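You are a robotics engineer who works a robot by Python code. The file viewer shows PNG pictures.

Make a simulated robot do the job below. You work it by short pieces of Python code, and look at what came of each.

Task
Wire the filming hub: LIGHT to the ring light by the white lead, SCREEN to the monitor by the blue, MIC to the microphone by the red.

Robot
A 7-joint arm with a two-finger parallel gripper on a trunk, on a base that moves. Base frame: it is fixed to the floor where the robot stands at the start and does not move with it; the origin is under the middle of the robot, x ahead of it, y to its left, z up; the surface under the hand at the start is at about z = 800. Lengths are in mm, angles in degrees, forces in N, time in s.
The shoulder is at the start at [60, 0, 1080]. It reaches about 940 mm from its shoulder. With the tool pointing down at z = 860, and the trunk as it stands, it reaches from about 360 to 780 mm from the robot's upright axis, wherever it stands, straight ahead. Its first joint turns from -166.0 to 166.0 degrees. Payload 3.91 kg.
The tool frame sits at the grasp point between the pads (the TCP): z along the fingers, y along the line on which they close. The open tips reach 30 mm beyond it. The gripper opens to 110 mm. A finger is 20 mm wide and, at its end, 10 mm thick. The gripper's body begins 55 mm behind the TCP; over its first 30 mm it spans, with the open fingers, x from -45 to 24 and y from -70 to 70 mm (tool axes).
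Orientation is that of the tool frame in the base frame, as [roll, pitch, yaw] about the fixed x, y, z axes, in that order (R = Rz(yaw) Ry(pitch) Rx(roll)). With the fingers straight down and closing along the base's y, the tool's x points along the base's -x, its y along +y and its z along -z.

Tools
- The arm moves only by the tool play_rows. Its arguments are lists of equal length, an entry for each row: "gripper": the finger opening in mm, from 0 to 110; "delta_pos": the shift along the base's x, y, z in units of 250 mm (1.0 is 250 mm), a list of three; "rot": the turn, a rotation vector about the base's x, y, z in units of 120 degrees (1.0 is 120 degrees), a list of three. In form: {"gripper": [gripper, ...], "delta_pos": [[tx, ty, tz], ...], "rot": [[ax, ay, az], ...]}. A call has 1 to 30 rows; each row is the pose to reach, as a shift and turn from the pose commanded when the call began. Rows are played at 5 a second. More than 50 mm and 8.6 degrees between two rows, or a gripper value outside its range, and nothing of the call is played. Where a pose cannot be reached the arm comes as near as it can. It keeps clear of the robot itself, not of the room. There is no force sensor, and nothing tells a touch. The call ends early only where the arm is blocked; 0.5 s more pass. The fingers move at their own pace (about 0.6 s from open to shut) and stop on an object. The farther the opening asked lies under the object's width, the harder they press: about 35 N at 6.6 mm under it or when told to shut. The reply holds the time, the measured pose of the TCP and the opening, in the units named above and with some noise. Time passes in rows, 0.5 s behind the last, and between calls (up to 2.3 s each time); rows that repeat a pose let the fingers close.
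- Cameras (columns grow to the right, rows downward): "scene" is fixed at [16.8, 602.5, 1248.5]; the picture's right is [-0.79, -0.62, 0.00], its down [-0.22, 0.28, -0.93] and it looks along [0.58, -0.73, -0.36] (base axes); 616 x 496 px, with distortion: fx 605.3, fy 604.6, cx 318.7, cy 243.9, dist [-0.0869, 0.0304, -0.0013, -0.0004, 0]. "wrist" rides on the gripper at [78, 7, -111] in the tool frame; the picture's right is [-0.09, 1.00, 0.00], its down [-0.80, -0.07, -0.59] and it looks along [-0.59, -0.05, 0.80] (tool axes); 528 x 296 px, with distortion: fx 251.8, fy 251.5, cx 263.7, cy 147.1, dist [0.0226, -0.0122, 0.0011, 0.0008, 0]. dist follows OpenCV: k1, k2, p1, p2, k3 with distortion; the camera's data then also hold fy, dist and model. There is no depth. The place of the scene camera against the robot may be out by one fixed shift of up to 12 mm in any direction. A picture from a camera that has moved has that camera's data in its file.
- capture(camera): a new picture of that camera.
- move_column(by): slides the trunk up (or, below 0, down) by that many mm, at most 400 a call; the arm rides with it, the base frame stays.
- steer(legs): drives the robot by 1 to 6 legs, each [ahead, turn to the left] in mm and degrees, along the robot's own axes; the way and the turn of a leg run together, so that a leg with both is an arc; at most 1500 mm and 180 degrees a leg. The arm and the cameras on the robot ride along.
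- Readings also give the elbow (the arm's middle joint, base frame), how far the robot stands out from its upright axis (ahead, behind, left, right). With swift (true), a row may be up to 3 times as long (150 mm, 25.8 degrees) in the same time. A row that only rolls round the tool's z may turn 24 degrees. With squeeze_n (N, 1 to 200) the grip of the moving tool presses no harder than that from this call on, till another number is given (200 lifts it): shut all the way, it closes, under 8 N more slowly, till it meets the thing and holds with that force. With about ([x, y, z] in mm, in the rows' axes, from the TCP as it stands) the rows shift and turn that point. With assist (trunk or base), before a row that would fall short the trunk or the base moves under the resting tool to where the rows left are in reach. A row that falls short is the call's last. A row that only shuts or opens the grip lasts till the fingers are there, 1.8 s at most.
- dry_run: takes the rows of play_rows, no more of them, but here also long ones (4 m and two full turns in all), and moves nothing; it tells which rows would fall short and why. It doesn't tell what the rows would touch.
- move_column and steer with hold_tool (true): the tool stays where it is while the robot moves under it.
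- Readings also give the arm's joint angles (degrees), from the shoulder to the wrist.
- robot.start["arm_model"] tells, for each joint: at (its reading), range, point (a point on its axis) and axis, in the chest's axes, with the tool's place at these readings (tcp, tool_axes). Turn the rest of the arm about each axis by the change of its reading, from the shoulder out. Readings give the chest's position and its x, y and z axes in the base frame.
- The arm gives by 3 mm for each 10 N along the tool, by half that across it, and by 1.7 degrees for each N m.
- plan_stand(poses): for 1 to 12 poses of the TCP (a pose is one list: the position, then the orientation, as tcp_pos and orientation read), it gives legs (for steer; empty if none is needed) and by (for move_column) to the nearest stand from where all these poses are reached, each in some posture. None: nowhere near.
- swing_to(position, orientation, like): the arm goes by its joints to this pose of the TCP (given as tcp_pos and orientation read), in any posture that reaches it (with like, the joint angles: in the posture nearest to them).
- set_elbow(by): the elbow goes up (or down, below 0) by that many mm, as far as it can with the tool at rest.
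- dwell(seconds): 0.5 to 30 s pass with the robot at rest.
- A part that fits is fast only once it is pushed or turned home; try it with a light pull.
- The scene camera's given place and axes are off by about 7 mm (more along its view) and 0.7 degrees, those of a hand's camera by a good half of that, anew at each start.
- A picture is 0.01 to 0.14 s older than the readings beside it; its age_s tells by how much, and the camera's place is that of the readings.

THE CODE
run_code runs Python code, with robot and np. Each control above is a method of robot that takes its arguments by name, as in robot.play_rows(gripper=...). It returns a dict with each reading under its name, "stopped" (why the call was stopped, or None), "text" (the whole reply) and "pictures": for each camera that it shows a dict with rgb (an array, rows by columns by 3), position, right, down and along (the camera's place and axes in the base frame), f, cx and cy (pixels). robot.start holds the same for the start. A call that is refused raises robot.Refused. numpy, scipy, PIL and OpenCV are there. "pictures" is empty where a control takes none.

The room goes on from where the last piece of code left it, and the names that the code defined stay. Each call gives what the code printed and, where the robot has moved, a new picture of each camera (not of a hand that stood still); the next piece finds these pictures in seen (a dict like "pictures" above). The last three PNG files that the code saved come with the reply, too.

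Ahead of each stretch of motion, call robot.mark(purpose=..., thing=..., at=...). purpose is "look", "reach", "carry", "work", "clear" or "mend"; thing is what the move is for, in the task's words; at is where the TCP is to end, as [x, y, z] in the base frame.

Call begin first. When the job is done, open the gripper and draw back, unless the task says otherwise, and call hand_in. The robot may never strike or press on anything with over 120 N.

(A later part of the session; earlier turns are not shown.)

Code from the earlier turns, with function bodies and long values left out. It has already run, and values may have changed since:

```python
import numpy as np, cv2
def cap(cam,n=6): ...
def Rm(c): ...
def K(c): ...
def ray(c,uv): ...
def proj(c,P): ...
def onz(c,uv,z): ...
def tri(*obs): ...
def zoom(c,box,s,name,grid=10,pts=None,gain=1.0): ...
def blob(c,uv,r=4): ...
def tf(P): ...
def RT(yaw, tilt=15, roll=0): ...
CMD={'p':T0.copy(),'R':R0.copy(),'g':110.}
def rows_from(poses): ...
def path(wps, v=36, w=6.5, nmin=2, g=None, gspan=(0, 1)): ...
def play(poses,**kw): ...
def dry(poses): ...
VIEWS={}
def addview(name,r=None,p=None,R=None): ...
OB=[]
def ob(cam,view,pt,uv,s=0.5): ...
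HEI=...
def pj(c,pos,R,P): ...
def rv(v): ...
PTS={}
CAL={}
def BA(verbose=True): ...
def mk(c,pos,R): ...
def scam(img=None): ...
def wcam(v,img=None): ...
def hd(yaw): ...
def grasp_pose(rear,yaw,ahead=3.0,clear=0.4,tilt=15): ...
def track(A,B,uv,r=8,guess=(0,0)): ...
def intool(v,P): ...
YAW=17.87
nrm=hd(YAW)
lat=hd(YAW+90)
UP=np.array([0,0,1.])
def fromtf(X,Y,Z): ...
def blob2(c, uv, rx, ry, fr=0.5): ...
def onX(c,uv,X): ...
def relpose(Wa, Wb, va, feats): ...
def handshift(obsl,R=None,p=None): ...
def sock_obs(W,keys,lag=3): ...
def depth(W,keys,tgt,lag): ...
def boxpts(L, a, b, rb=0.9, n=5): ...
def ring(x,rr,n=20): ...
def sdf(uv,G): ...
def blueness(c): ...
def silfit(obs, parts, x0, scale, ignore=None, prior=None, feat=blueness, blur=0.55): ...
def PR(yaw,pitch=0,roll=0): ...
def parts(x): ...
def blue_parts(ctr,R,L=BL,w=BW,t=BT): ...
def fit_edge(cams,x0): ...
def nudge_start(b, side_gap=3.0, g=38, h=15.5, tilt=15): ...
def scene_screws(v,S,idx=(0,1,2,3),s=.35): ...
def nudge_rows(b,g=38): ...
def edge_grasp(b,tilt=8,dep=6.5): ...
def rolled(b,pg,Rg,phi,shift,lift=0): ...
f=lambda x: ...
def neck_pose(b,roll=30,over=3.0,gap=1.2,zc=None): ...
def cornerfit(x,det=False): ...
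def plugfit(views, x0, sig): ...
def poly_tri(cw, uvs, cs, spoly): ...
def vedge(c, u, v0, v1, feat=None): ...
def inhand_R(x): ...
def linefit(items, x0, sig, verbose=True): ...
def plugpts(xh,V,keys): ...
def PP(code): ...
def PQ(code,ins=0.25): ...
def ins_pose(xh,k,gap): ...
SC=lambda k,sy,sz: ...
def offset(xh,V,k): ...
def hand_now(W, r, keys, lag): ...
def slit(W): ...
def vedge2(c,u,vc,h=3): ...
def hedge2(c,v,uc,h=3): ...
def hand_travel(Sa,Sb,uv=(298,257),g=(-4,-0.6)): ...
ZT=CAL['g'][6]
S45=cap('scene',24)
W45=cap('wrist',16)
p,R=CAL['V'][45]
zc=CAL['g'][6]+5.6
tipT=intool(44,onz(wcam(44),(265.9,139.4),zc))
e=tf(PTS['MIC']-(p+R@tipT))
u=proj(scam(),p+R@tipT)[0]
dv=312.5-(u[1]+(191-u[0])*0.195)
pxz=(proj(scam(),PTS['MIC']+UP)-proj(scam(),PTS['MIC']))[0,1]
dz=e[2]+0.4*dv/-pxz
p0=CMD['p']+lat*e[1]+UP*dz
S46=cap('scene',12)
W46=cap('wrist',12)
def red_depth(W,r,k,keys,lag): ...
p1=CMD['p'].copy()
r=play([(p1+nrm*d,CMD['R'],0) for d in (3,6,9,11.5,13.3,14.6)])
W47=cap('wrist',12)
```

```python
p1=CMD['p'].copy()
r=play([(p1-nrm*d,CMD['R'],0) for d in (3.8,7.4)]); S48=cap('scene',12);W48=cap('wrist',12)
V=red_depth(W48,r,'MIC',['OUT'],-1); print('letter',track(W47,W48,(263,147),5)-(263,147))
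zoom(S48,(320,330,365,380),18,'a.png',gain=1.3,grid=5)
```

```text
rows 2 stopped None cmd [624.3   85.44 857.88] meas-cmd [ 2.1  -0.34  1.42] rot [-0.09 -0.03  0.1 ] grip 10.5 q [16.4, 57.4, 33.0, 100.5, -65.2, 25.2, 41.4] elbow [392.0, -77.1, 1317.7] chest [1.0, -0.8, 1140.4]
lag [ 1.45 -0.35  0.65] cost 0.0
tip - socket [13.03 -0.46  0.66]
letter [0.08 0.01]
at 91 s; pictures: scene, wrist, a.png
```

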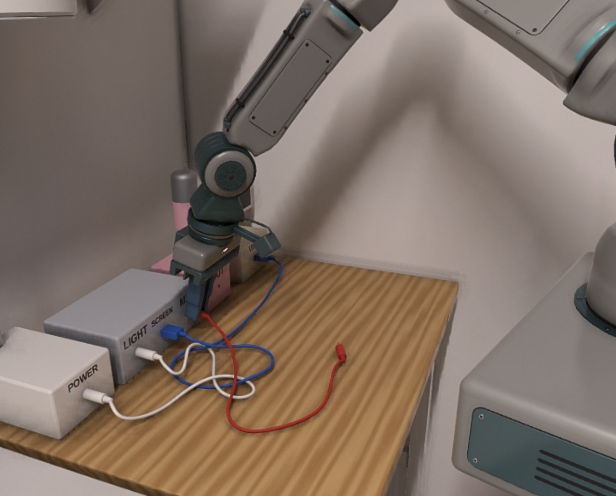

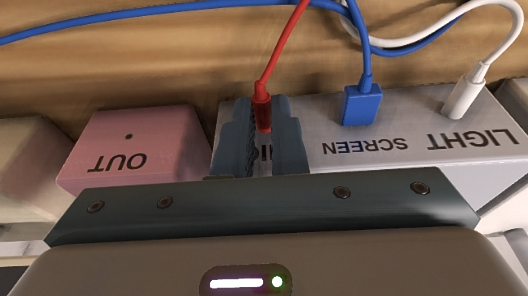

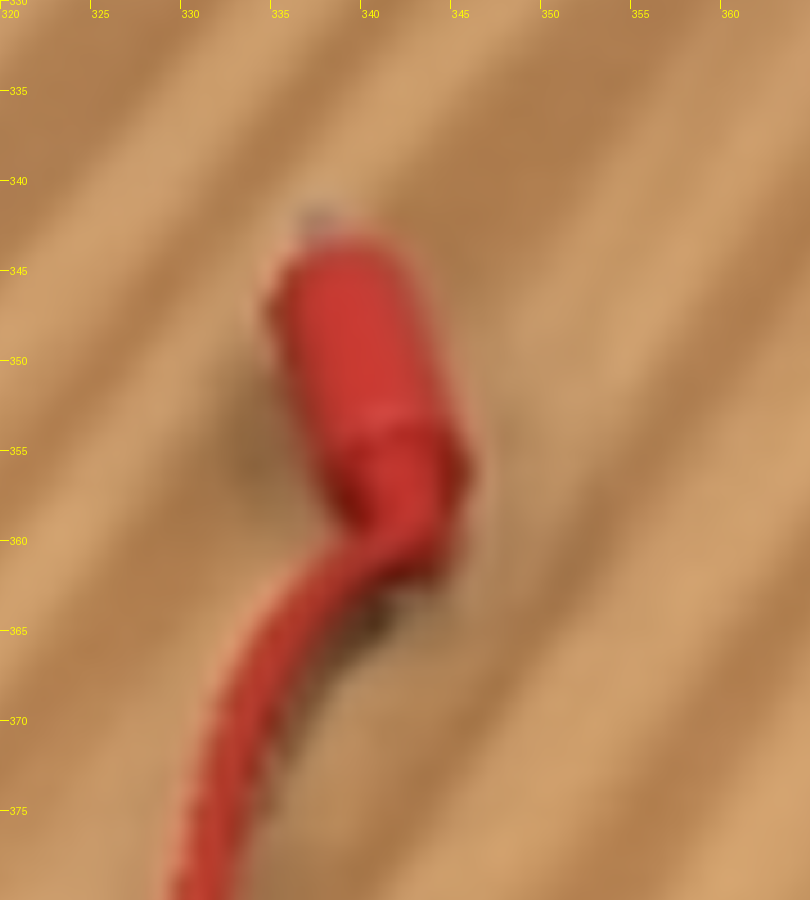

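```python
sc=scam(S48); zc=ZT+5.6
ctr=onz(sc,(340.4,351.7),zc); tipw=onz(sc,(337.7,342.3),zc); endw=onz(sc,(343,360.5),zc); yw=np.degrees(np.arctan2(*(tipw-endw)[[1,0]])); print(ctr,tf(ctr),yw,np.linalg.norm(tipw-endw))
pg,Rg=grasp_pose(ctr-hd(yw)*13,yw); pre=pg-Rg[:,2]*50
p1=CMD['p']+nrm*0.8; Rc=CMD['R']; up=p1-Rc[:,2]*35
wp=[(up,Rc),(fromtf(510,-105,908),RT(-8,15)),(pre,Rg)]
dry(path(wp,v=34,w=7.5)+[(pg,Rg,22)])
robot.mark(purpose='clear',thing='red plug in MIC',at=up.tolist())
r=play([(p1,Rc,26)])
robot.mark(purpose='reach',thing='red lead, second plug',at=pg.tolist())
r=play(path(wp,v=34,w=7.5)); addview(49,r); S49=cap('scene',12);W49=cap('wrist',10)
zoom(W49,(215,30,315,130),10,'a.png',gain=1.3); zoom(S49,(150,230,380,360),7,'b.png',gain=1.3)
```

```text
[429.01   9.66 806.49] [ 411.28 -122.45  806.49] -45.21598574743599 47.96584527175425
every row is in reach
rows 1 stopped None cmd [625.06  85.68 857.88] meas-cmd [-0.76  0.52  0.72] rot [-0.09 -0.03  0.  ] grip 26.5 q [16.3, 57.4, 33.0, 100.4, -65.2, 25.2, 41.4] elbow [388.1, -75.4, 1319.9] chest [0.7, -0.8, 1140.5]
rows 13 stopped None cmd [414.05  24.74 881.1 ] meas-cmd [1.65 0.36 1.1 ] rot [ 0.07 -0.07  0.04] grip 26.5 q [-8.1, 36.3, 3.4, 138.8, -103.9, 14.8, 159.2] elbow [312.5, 36.3, 1423.3] chest [0.8, -0.9, 1139.9]
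at 94 s; pictures: scene, wrist, a.png, b.png
```

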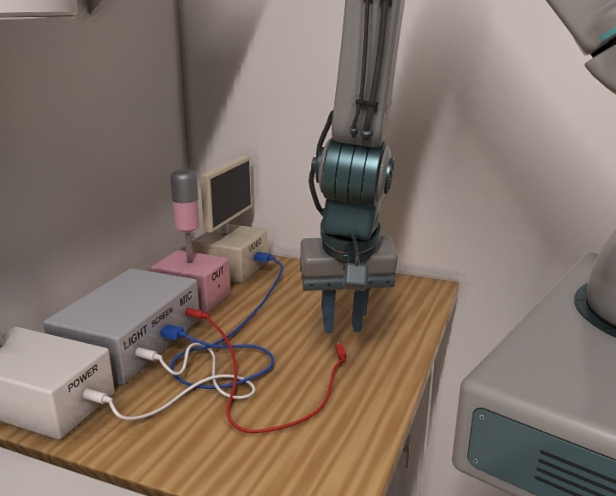

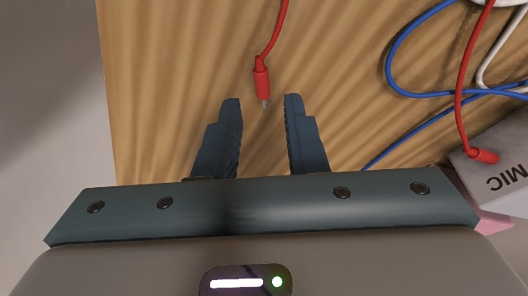

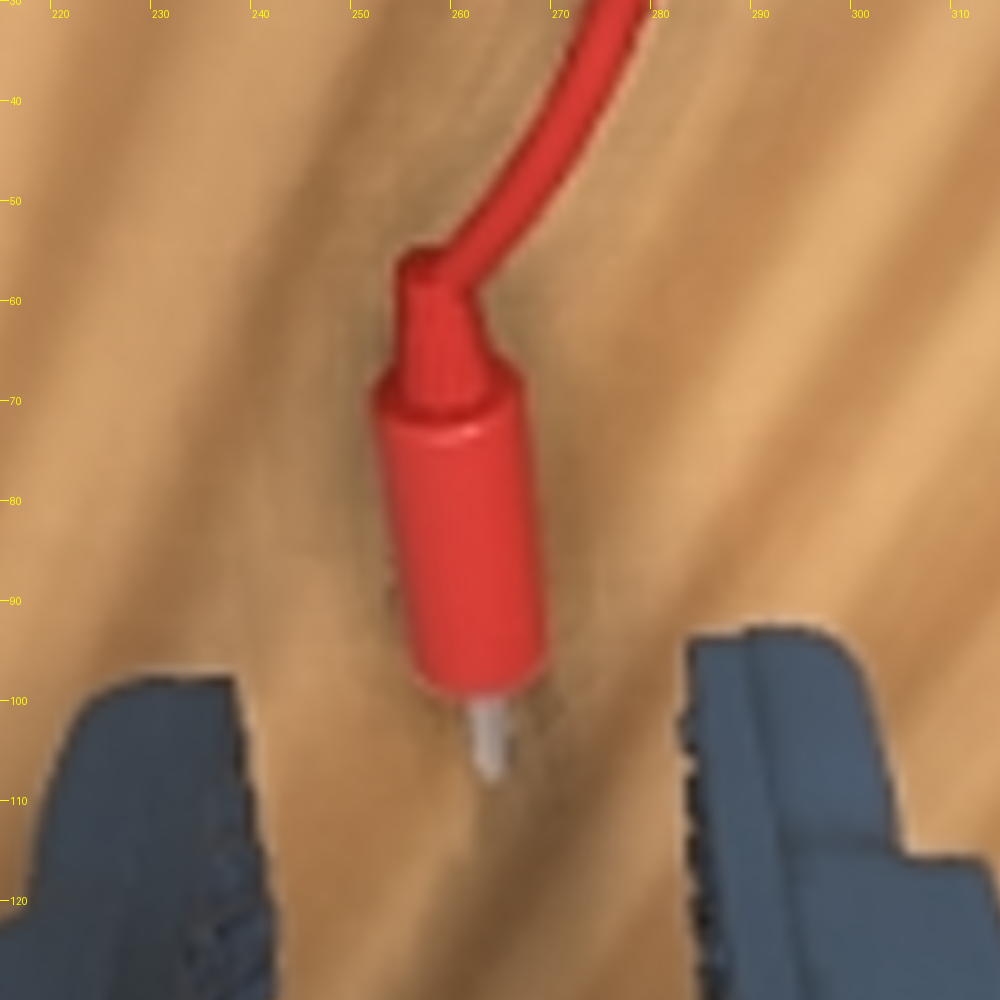

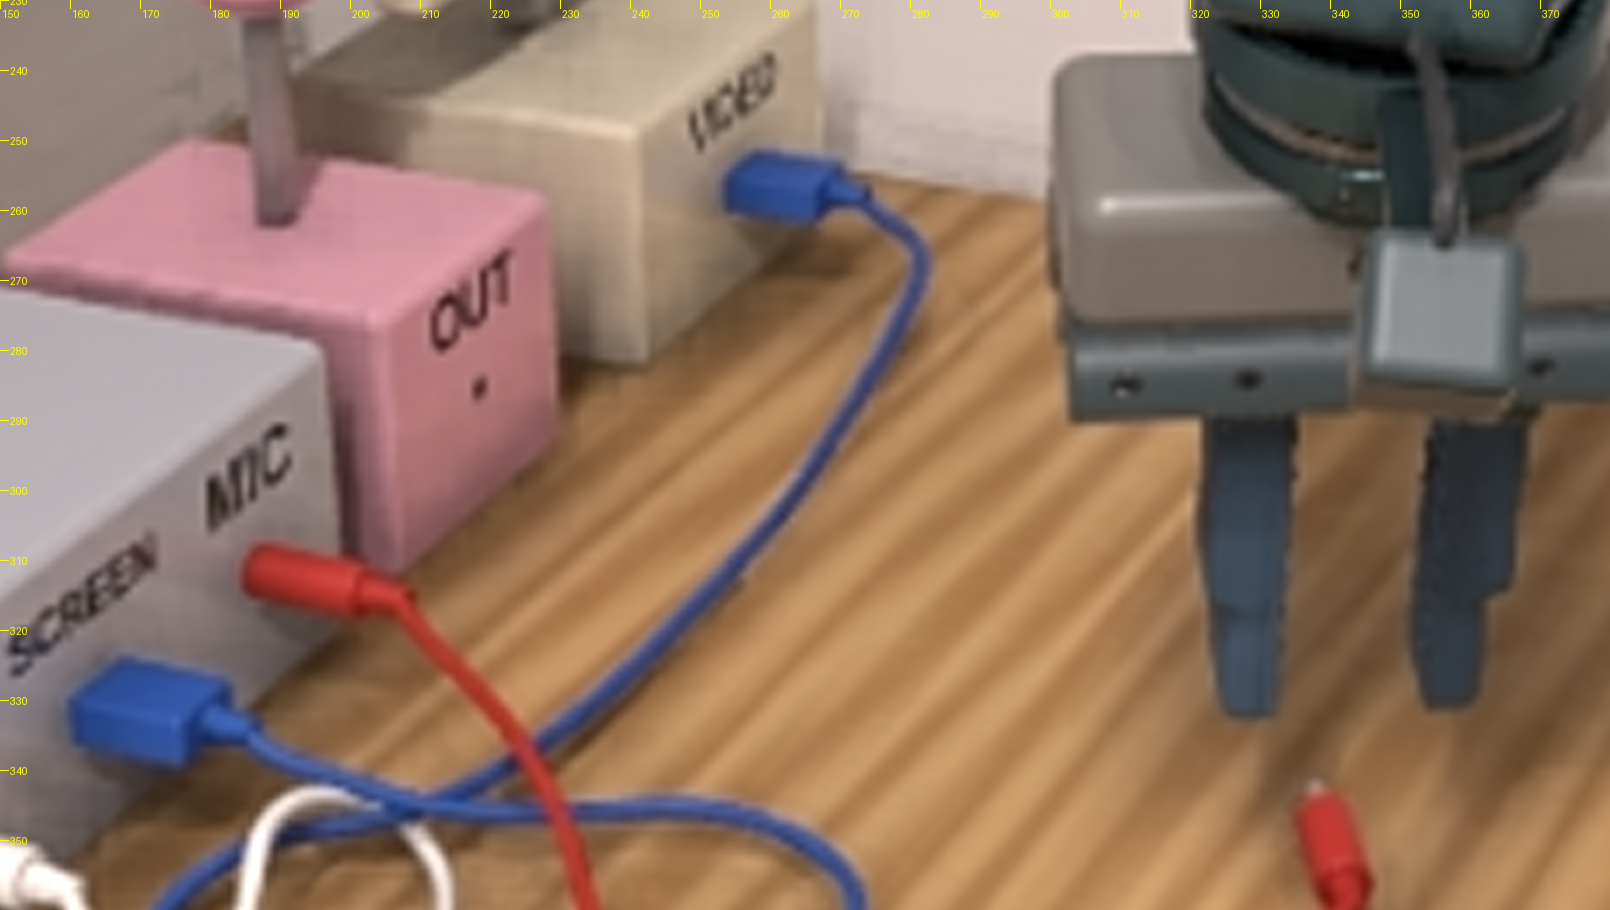

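```python
scene_screws(49,S49,(0,1,2),.3)
ob('W',49,'R1c_b',(261.4,82.3),.5); ob('S',None,'R1c_b',(340.4,351.7),.5); HEI['R1c_b']=(5.6,.4)
BA(False); V=CAL['V'][49]; off=V[0]-CMD['p']; print(off,CAL['g'][6])
ZT=CAL['g'][6]; zc=ZT+5.6; c=wcam(49)
Q=np.array([onz(c,u,zc) for u in [(259.9,68.7),(263.0,95.1),(264.1,107.2),(258.4,56.4)]]); d=Q[2]-Q[3]; yw=np.degrees(np.arctan2(d[1],d[0])); print(Q,yw)
pg,Rg=grasp_pose(Q[0],yw,ahead=2.5,clear=0.2); pg=pg-off*0.7; print(pg)
ps=path([(pg-Rg[:,2]*20,Rg),(pg,Rg)],v=20,g=22,gspan=(0,0.6))
Ri=RT(YAW,15); pe=PTS['OUT']-nrm*8-Ri@tipT
dry(ps+[(pg+np.array([5,-5,30]),RT(yw+3,15),10),(fromtf(500,-175,885),RT(-10,15),10),(fromtf(578,-204,866),RT(15,15),10),(pe,Ri,10),(pe+nrm*26,Ri,10)])
t=robot.dry_run(**rows_from(ps))['text']
if 'every row' in t:
    robot.mark(purpose='reach',thing='red lead, second plug',at=pg.tolist())
    r=play(ps); addview(50,r); S50=cap('scene',10);W50=cap('wrist',10)
    zoom(W50,(215,60,315,160),10,'a.png',gain=1.3)
```

```text
screws [ 0.18  0.71 -0.05  0.73 -0.21  0.55]
cost 63.95943211131717 mount [  77.18    8.8  -112.48] [ 0.43 -0.56  0.22] +- [0.29 0.15 0.4  0.05 0.09 0.07] scene [ -3.12 -10.44  -9.24  -0.09   0.21  -0.07] g [ 23.35 -64.05  25.19  45.9    9.71  29.83 800.84   0.78] +- [0.23 0.39 0.09 0.09 0.19 0.34 0.58 0.15]
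big [('S', None, 'tc', array([-0.78, -1.43])), ('S', 24, ('f', 1, 1, 13.3), array([-0.25,  1.15]))]
[0.74 0.46 0.  ] 800.8424540887374
[[420.3   17.85 806.44]
 [438.35  -0.4  806.44]
 [447.77 -10.32 806.44]
 [413.01  25.17 806.44]] -45.59927072286377
[422.72  14.53 832.56]
every row is in reach
rows 4 stopped None cmd [422.72  14.53 832.56] meas-cmd [ 1.08  0.37 -1.66] rot [-0.07  0.07 -0.23] grip 22.3 q [6.1, 46.7, 16.3, 135.4, -114.0, 25.7, 164.3] elbow [361.7, -22.3, 1373.9] chest [-0.0, 0.6, 1138.8]
at 95 s; pictures: scene, wrist, a.png
```

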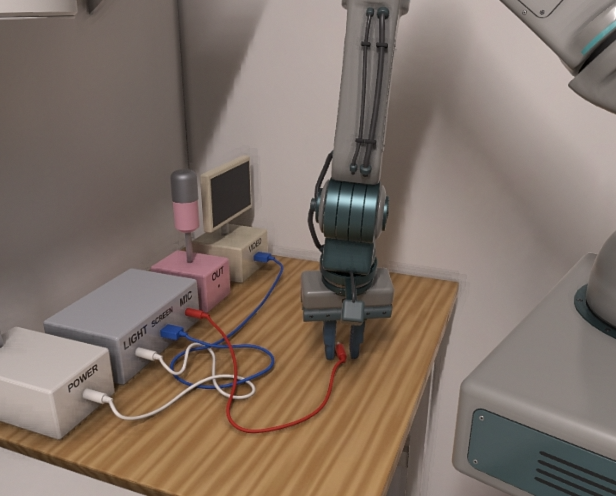

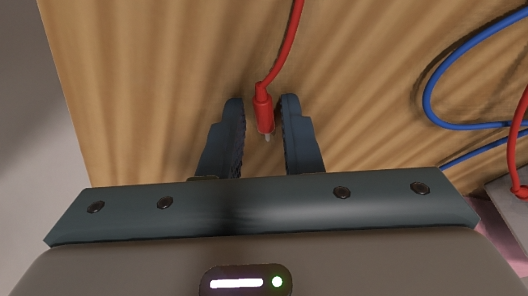

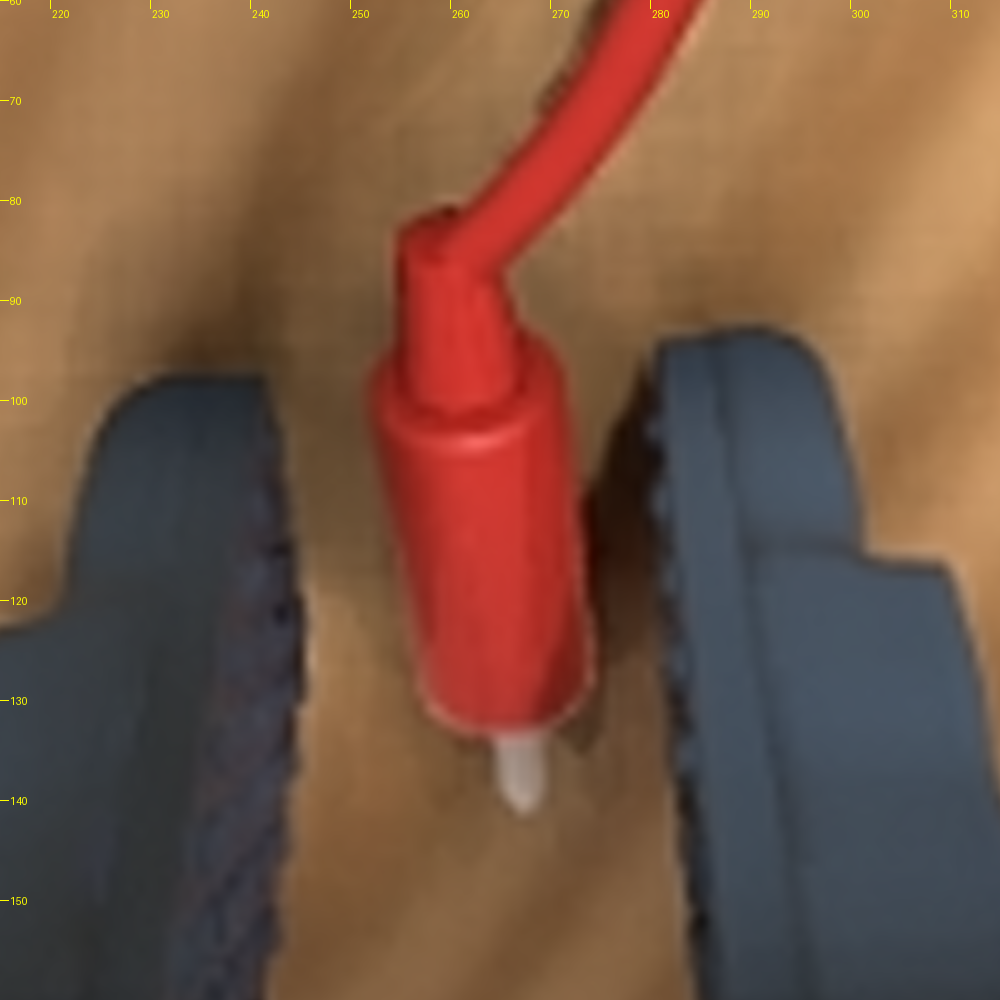

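```python
import inspect
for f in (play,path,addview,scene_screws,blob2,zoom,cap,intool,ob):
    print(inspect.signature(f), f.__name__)
print(CMD['p'], yw)
scene_screws(50,S50,(0,1,2),.3); ob('W',50,'R1c_b',(263.5,113.5),.5)
robot.mark(purpose='reach',thing='red lead plug for the microphone',at=[float(x) for x in CMD['p']])
r=play([(CMD['p'],CMD['R'],0)])
addview(51,r)
S51=cap('scene',6); W51=cap('wrist',6)
scene_screws(51,S51,(0,1,2),.3)
BA(False)
zoom(W51,(225,85,305,165),10,'w51.png')
```

```text
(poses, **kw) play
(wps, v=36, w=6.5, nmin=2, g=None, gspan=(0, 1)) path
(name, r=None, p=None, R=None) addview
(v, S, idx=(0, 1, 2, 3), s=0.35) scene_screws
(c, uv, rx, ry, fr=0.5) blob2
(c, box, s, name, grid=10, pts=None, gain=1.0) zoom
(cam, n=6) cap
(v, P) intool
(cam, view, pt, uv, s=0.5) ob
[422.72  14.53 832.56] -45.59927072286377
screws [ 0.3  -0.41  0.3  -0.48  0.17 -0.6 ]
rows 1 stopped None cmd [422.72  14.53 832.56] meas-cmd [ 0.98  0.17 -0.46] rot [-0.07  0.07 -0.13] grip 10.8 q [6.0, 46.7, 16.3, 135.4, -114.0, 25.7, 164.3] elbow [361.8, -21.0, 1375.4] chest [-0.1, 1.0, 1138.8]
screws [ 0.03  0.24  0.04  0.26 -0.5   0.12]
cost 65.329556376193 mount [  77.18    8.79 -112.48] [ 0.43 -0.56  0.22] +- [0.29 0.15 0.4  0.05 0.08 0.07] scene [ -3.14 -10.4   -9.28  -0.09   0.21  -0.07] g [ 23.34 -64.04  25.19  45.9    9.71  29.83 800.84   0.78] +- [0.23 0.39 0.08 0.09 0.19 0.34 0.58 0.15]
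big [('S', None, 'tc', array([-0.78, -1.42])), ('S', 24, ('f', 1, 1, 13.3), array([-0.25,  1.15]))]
at 96 s; pictures: scene, wrist, w51.png
```

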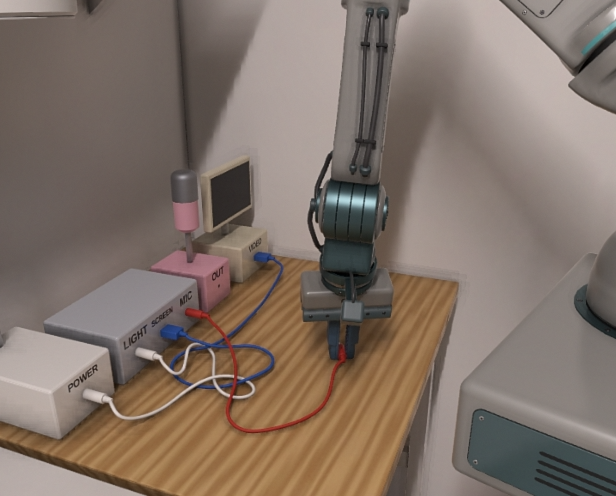

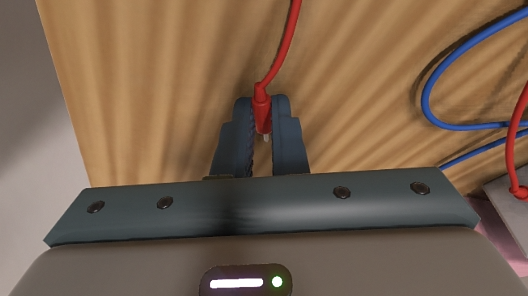

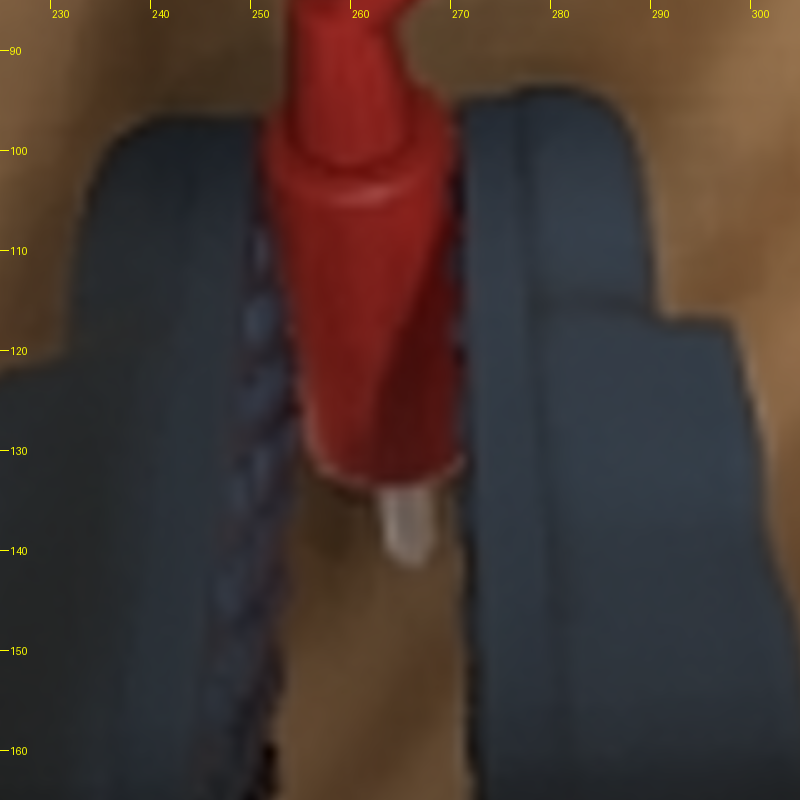

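```python
tipT_prev=tipT.copy()
tipT=intool(51,onz(wcam(51),(266.0,139.5),CAL['g'][6]+5.6))
print(tipT_prev,tipT)
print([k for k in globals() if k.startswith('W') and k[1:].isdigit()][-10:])
print(tf(PTS['OUT']),tf(PTS['MIC']),tf(CMD['p']))
pg=CMD['p'].copy()
Ri=RT(YAW,15); pe=PTS['OUT']-nrm*8-Ri@tipT
wps=[(pg+np.array([5,-5,30]),RT(yw+3,15)),(fromtf(500,-175,885),RT(-10,15)),(fromtf(578,-204,866),RT(15,15)),(pe,Ri)]
print([tf(w[0]).round(1) for w in wps])
P=path(wps,v=24,w=7)
print(len(P))
for p_,R_,g_ in P: print(tf(p_).round(1), g_)
dry(P)
zoom(S51,(130,230,400,460),4,'s51.png',grid=20)
```

```text
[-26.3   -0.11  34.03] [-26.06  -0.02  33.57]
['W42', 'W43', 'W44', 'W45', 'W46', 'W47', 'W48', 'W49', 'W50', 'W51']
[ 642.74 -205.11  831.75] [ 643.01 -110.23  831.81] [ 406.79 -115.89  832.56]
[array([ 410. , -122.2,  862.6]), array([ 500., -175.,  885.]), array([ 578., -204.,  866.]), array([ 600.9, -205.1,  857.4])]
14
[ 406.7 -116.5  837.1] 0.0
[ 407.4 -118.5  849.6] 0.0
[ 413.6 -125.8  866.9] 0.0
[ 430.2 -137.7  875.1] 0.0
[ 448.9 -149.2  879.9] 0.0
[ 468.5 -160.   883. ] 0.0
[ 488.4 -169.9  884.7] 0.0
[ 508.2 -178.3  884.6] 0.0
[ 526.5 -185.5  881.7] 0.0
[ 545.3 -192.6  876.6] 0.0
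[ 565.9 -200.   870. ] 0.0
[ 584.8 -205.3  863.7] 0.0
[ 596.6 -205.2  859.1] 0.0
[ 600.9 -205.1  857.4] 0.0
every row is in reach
at 96 s; pictures: scene, wrist, s51.png
```

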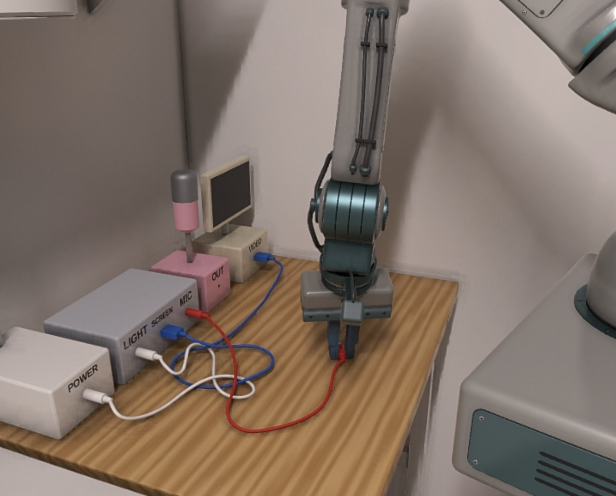

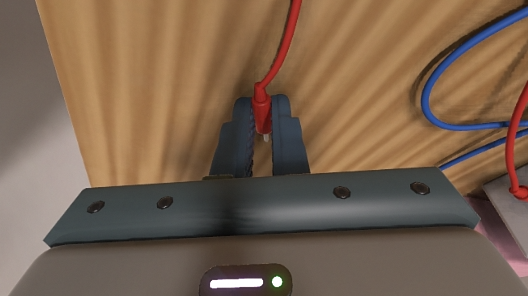

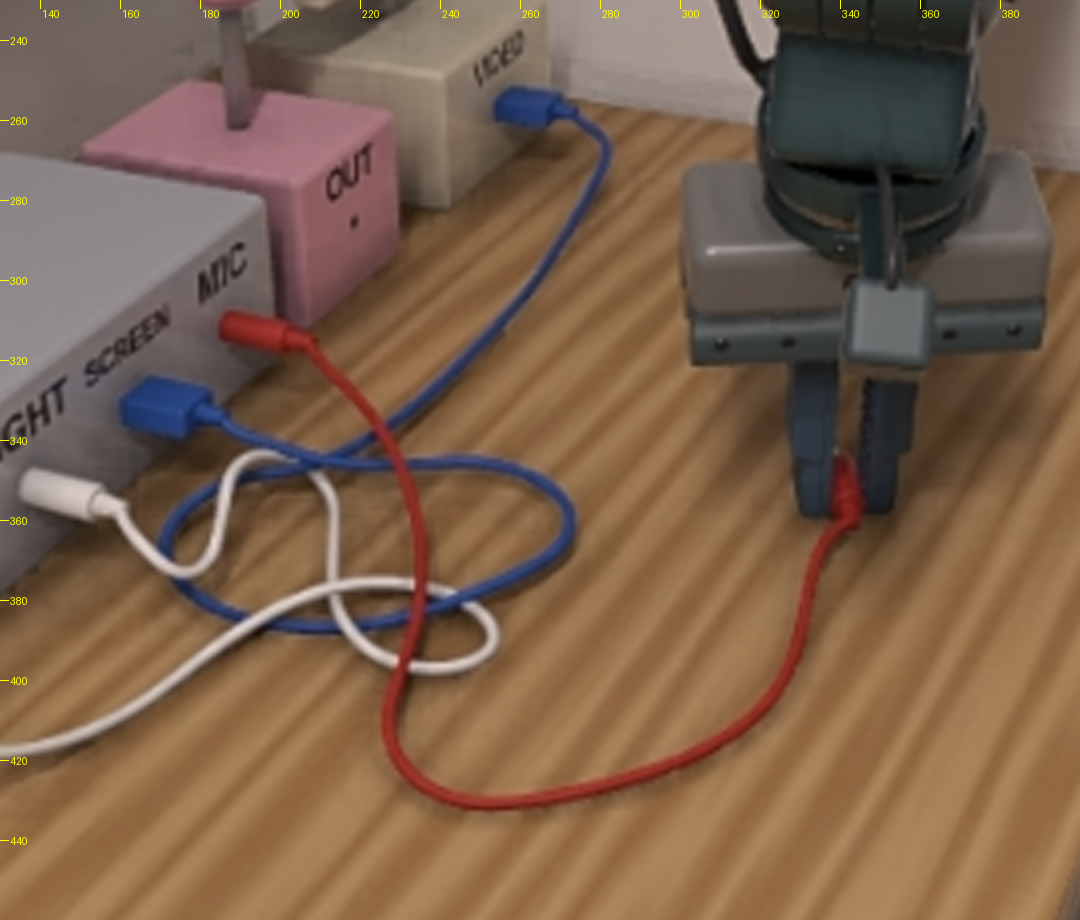

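```python
robot.mark(purpose='carry',thing='red lead plug to the microphone socket',at=[float(x) for x in pe])
r=play(P)
addview(52,r)
S52=cap('scene',8); W52=cap('wrist',8)
c=wcam(52)
p_=np.array(r['tcp_pos']); 
print('OUT px',proj(c,PTS['OUT']))
zoom(W52,(225,85,305,185),9,'w52.png',gain=1.3)
zoom(S52,(190,250,290,320),10,'s52.png',gain=1.3)
```

```text
rows 14 stopped None cmd [634.82 -10.81 857.43] meas-cmd [-0.42  0.71  0.87] rot [-0.03  0.1  -0.27] grip 10.8 q [29.3, 59.6, 36.9, 99.0, -63.8, 26.7, 28.2] elbow [372.3, -146.8, 1307.6] chest [-1.1, -1.9, 1141.1]
OUT px [[266.5 146.1]]
at 99 s; pictures: scene, wrist, w52.png, s52.png
```

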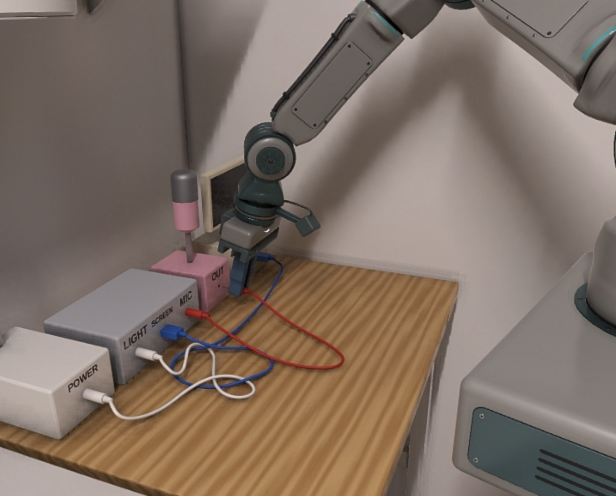

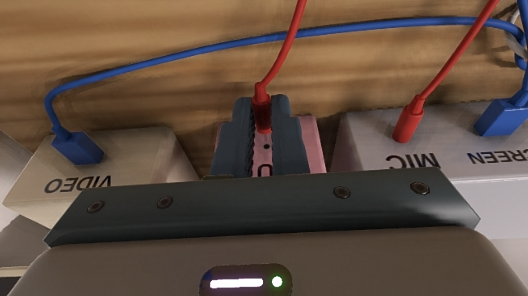

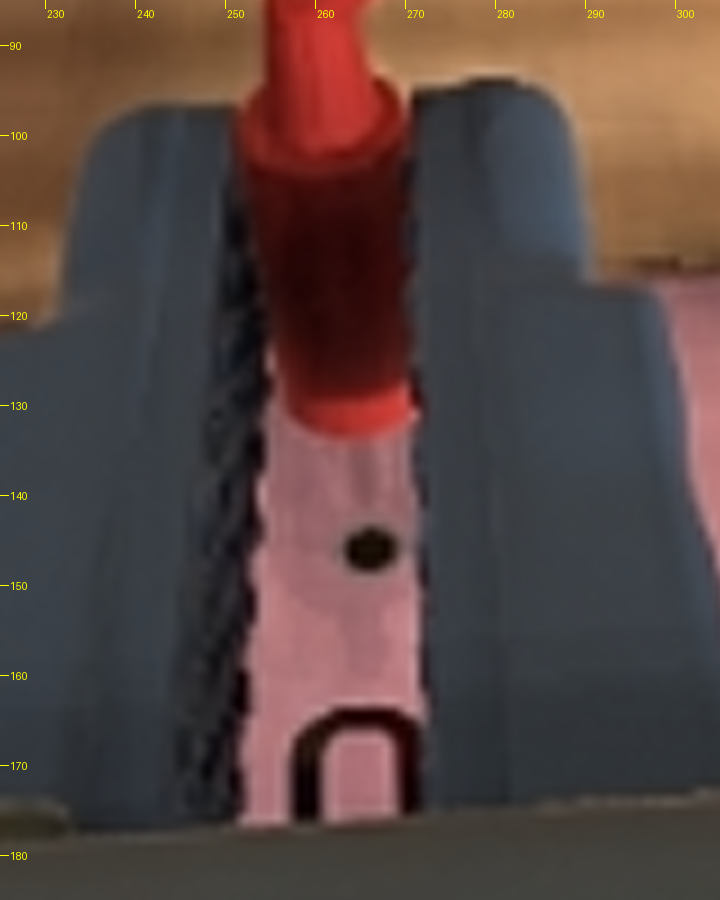

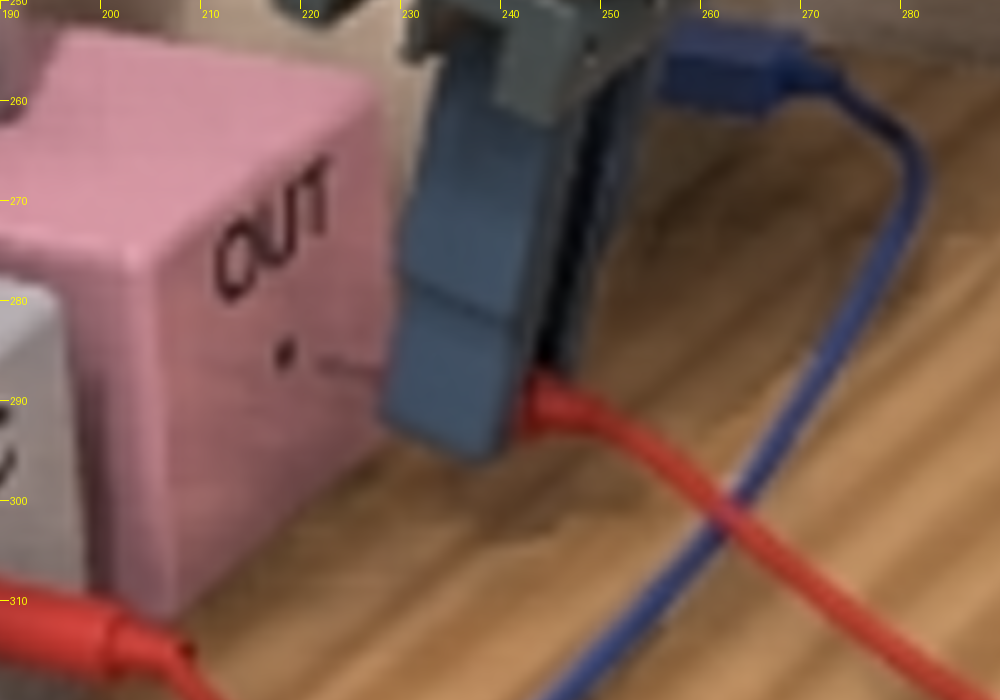

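```python
uv=blob2(W52,(266.1,146.0),4.5,5); print('OUT blob',uv)
ob('W',52,'OUT',np.ravel(uv)[:2],.2)
BA(False)
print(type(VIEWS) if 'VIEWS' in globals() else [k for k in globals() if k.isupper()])
c=wcam(52)
print('OUT',tf(PTS['OUT']),proj(c,PTS['OUT']))
print('OUT in tool',intool(52,PTS['OUT']),'tip',tipT)
d=intool(52,PTS['OUT'])-tipT
e=tf(Ri@d); print('e',e)
# scene cross-check
sc=scam()
tipW=PTS['OUT']-Ri@d
print('scene OUT',proj(sc,PTS['OUT']),'tip',proj(sc,tipW),'base',proj(sc,tipW-nrm*12))
print(blob2(S52,(218.5,285.5),2.5,2.5))
g=S52['rgb'].astype(float)
for u in range(220,230):
    col=g[282:293,u,0]
    base=np.linspace(col[:2].mean(),col[-2:].mean(),len(col))
    w=np.clip(base-col,0,None); w=np.clip(w-w.max()*.25,0,None)
    print(u,(col-base).round(0), (282+(w*np.arange(len(col))).sum()/max(w.sum(),1e-6)).round(2))
```

```text
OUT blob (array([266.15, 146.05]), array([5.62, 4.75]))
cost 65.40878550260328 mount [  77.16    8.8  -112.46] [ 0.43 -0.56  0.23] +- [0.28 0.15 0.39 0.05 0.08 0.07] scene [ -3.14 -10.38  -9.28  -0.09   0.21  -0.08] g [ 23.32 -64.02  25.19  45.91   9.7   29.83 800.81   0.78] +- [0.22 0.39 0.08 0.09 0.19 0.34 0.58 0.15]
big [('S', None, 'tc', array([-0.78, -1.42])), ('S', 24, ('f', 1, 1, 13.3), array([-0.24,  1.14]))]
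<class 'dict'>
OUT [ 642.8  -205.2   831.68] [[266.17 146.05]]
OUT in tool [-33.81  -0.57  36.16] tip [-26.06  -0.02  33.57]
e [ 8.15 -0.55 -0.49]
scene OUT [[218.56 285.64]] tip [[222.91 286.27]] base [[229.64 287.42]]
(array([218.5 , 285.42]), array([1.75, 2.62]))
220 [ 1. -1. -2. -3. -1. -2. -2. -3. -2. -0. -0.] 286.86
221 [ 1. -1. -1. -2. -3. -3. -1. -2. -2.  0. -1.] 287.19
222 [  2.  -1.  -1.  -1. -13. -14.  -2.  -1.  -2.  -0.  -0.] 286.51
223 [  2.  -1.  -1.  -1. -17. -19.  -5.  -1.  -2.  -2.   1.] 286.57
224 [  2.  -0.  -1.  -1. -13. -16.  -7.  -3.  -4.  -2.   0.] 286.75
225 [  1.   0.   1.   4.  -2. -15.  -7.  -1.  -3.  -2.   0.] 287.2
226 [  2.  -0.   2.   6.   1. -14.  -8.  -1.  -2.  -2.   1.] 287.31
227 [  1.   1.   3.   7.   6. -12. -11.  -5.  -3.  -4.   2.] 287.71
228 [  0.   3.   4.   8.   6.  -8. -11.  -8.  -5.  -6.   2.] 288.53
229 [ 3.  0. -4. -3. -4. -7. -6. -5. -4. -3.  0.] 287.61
at 99 s; pictures: none, as the robot has not moved
```

```python
for v in range(43,53):
    if v in VIEWS:
        V=VIEWS[v]
        print(v, tf(V[0]).round(2) if isinstance(V,(tuple,list)) else {k:(tf(x).round(2) if np.shape(x)==(3,) else '') for k,x in V.items()}, 'S%d'%v in globals())
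```

```text
43 [463.85 -93.43 832.28] True
44 [463.74 -93.29 832.33] True
45 [ 601.39 -109.65  857.64] True
49 [ 402.51 -103.59  881.65] True
50 [ 407.36 -115.88  831.73] True
51 [ 407.28 -115.96  832.33] True
52 [ 600.78 -204.69  857.87] True
at 99 s; pictures: none, as the robot has not moved
```

```python
from PIL import Image
sc=scam()
for v,S,k,tt in ((45,S45,'MIC',tipT_prev),(52,S52,'OUT',tipT)):
    d_=intool(v,PTS[k])-tt
    tw=PTS[k]-Ri@d_
    print(k,tf(Ri@d_),proj(sc,PTS[k]),proj(sc,tw),proj(sc,tw-nrm*8), 'rear',proj(sc,tw-nrm*50))
    u0,v0=np.ravel(proj(sc,PTS[k])).round().astype(int)
    zoom(S,(u0-6,v0-10,u0+40,v0+14),22,'cmp%d.png'%v,grid=2,pts=np.vstack([proj(sc,PTS[k]),proj(sc,tw),proj(sc,tw-nrm*8),proj(sc,tw-nrm*42),proj(sc,tw-nrm*50)]),gain=1.4)
```

```text
MIC [ 7.25 -0.01 -0.47] [[186.74 311.27]] [[191.02 311.82]] [[195.8  312.73]] rear [[221.45 317.64]]
OUT [ 8.15 -0.55 -0.49] [[218.56 285.64]] [[222.91 286.27]] [[227.39 287.04]] rear [[251.35 291.11]]
at 99 s; pictures: cmp45.png, cmp52.png
```

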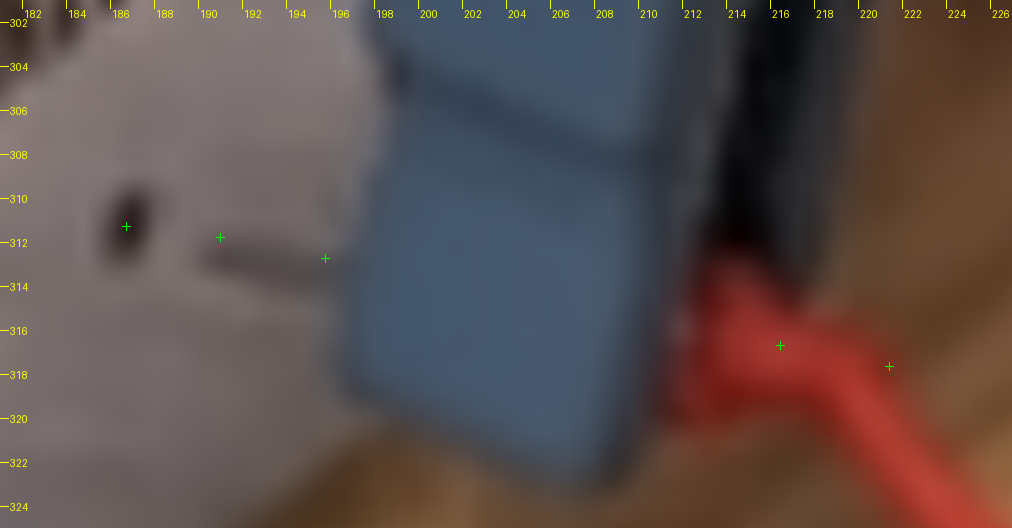

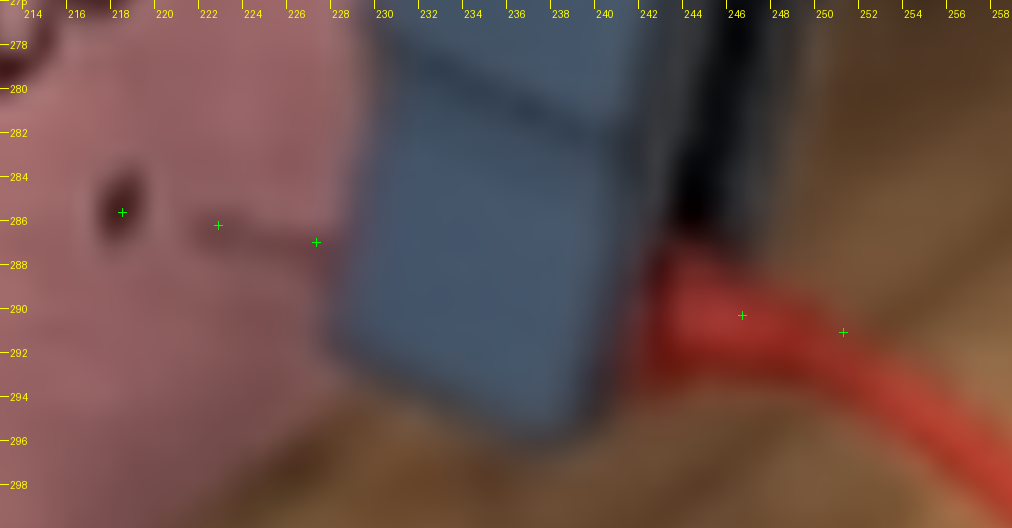

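```python
p0=CMD['p'].copy()
corr=lat*(-0.5)+UP*(-0.3)
print(lat,nrm)
robot.mark(purpose='work',thing='red lead plug into the microphone socket',at=[float(x) for x in p0+corr+nrm*27.6])
r=play([(p0+corr+nrm*s,Ri,0) for s in (3,6,8.6,11,13.1)])
r53=r
S53=cap('scene',8); W53=cap('wrist',8)
zoom(W53,(235,90,295,170),11,'w53.png',gain=1.5)
zoom(S53,(205,265,260,305),16,'s53.png',gain=1.4)
print('lag',tf(CMD['p']-np.array(r['tcp_pos'])))
```

```text
[-0.31  0.95  0.  ] [0.95 0.31 0.  ]
rows 5 stopped None cmd [647.44  -7.27 857.13] meas-cmd [-1.54  1.17  1.47] rot [ 0.03  0.22 -0.24] grip 10.8 q [29.6, 61.4, 39.0, 96.3, -63.8, 29.4, 27.2] elbow [375.9, -152.4, 1298.1] chest [0.4, -0.1, 1141.4]
lag [ 1.11 -1.58 -1.47]
at 101 s; pictures: scene, wrist, w53.png, s53.png
```

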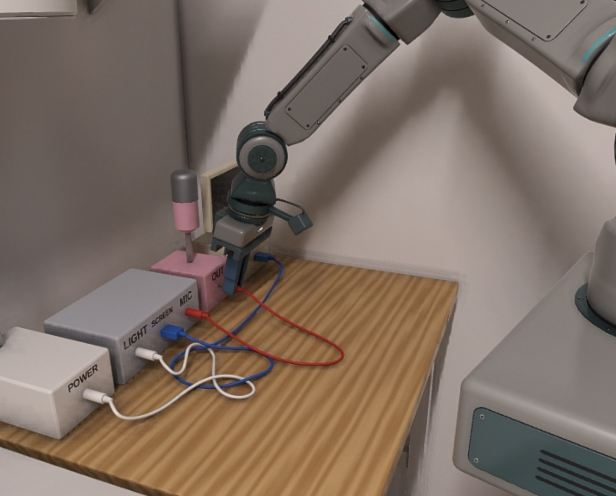

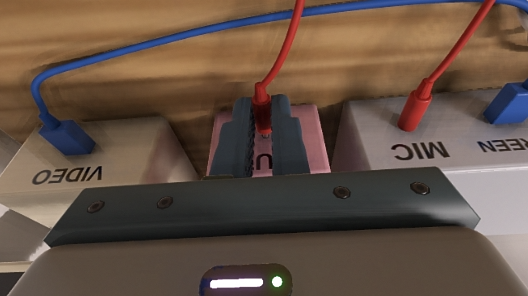

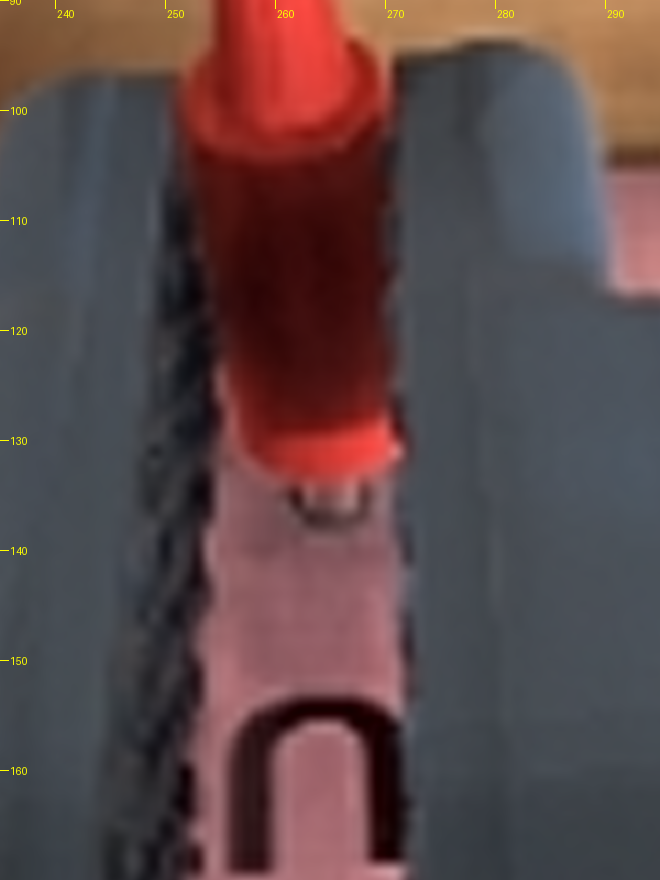

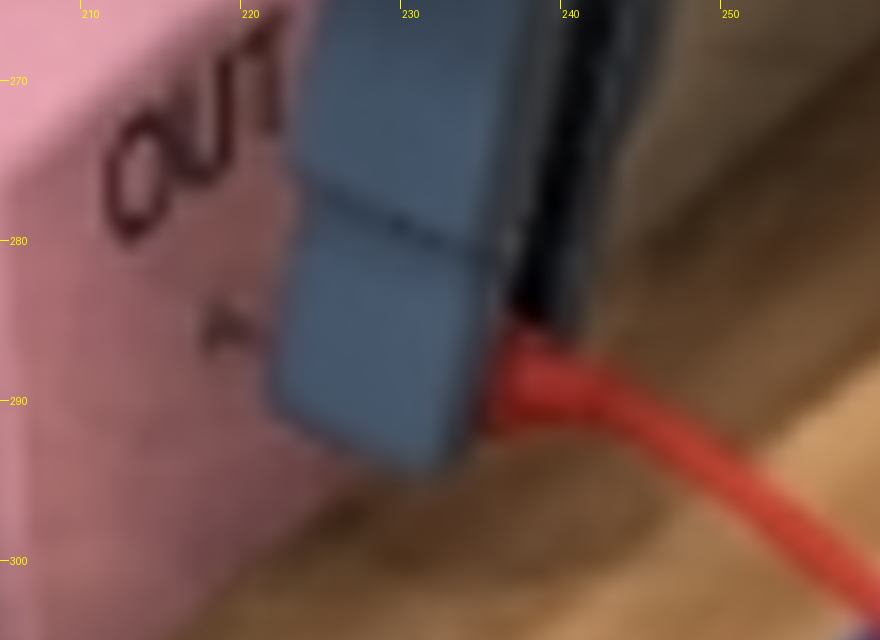

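```python
p1=CMD['p'].copy()
r=play([(p1+nrm*s,Ri,0) for s in (3.5,7,10,12.6,14.6)])
r54=r
S54=cap('scene',8); W54=cap('wrist',8)
zoom(W54,(200,80,340,185),6,'w54.png',gain=1.5)
zoom(S54,(150,240,280,320),8,'s54.png',gain=1.3)
print('lag',tf(CMD['p']-np.array(r['tcp_pos'])), 'tcp',tf(np.array(r['tcp_pos'])))
```

```text
rows 5 stopped None cmd [661.33  -2.79 857.13] meas-cmd [-7.63 -1.41  1.37] rot [-0.12  0.7  -0.14] grip 10.8 q [29.1, 62.7, 39.8, 93.7, -62.4, 31.6, 25.2] elbow [380.2, -147.9, 1290.8] chest [-1.5, -1.3, 1141.0]
lag [ 7.7  -1.   -1.37] tcp [ 620.87 -204.59  858.5 ]
at 102 s; pictures: scene, wrist, w54.png, s54.png
```

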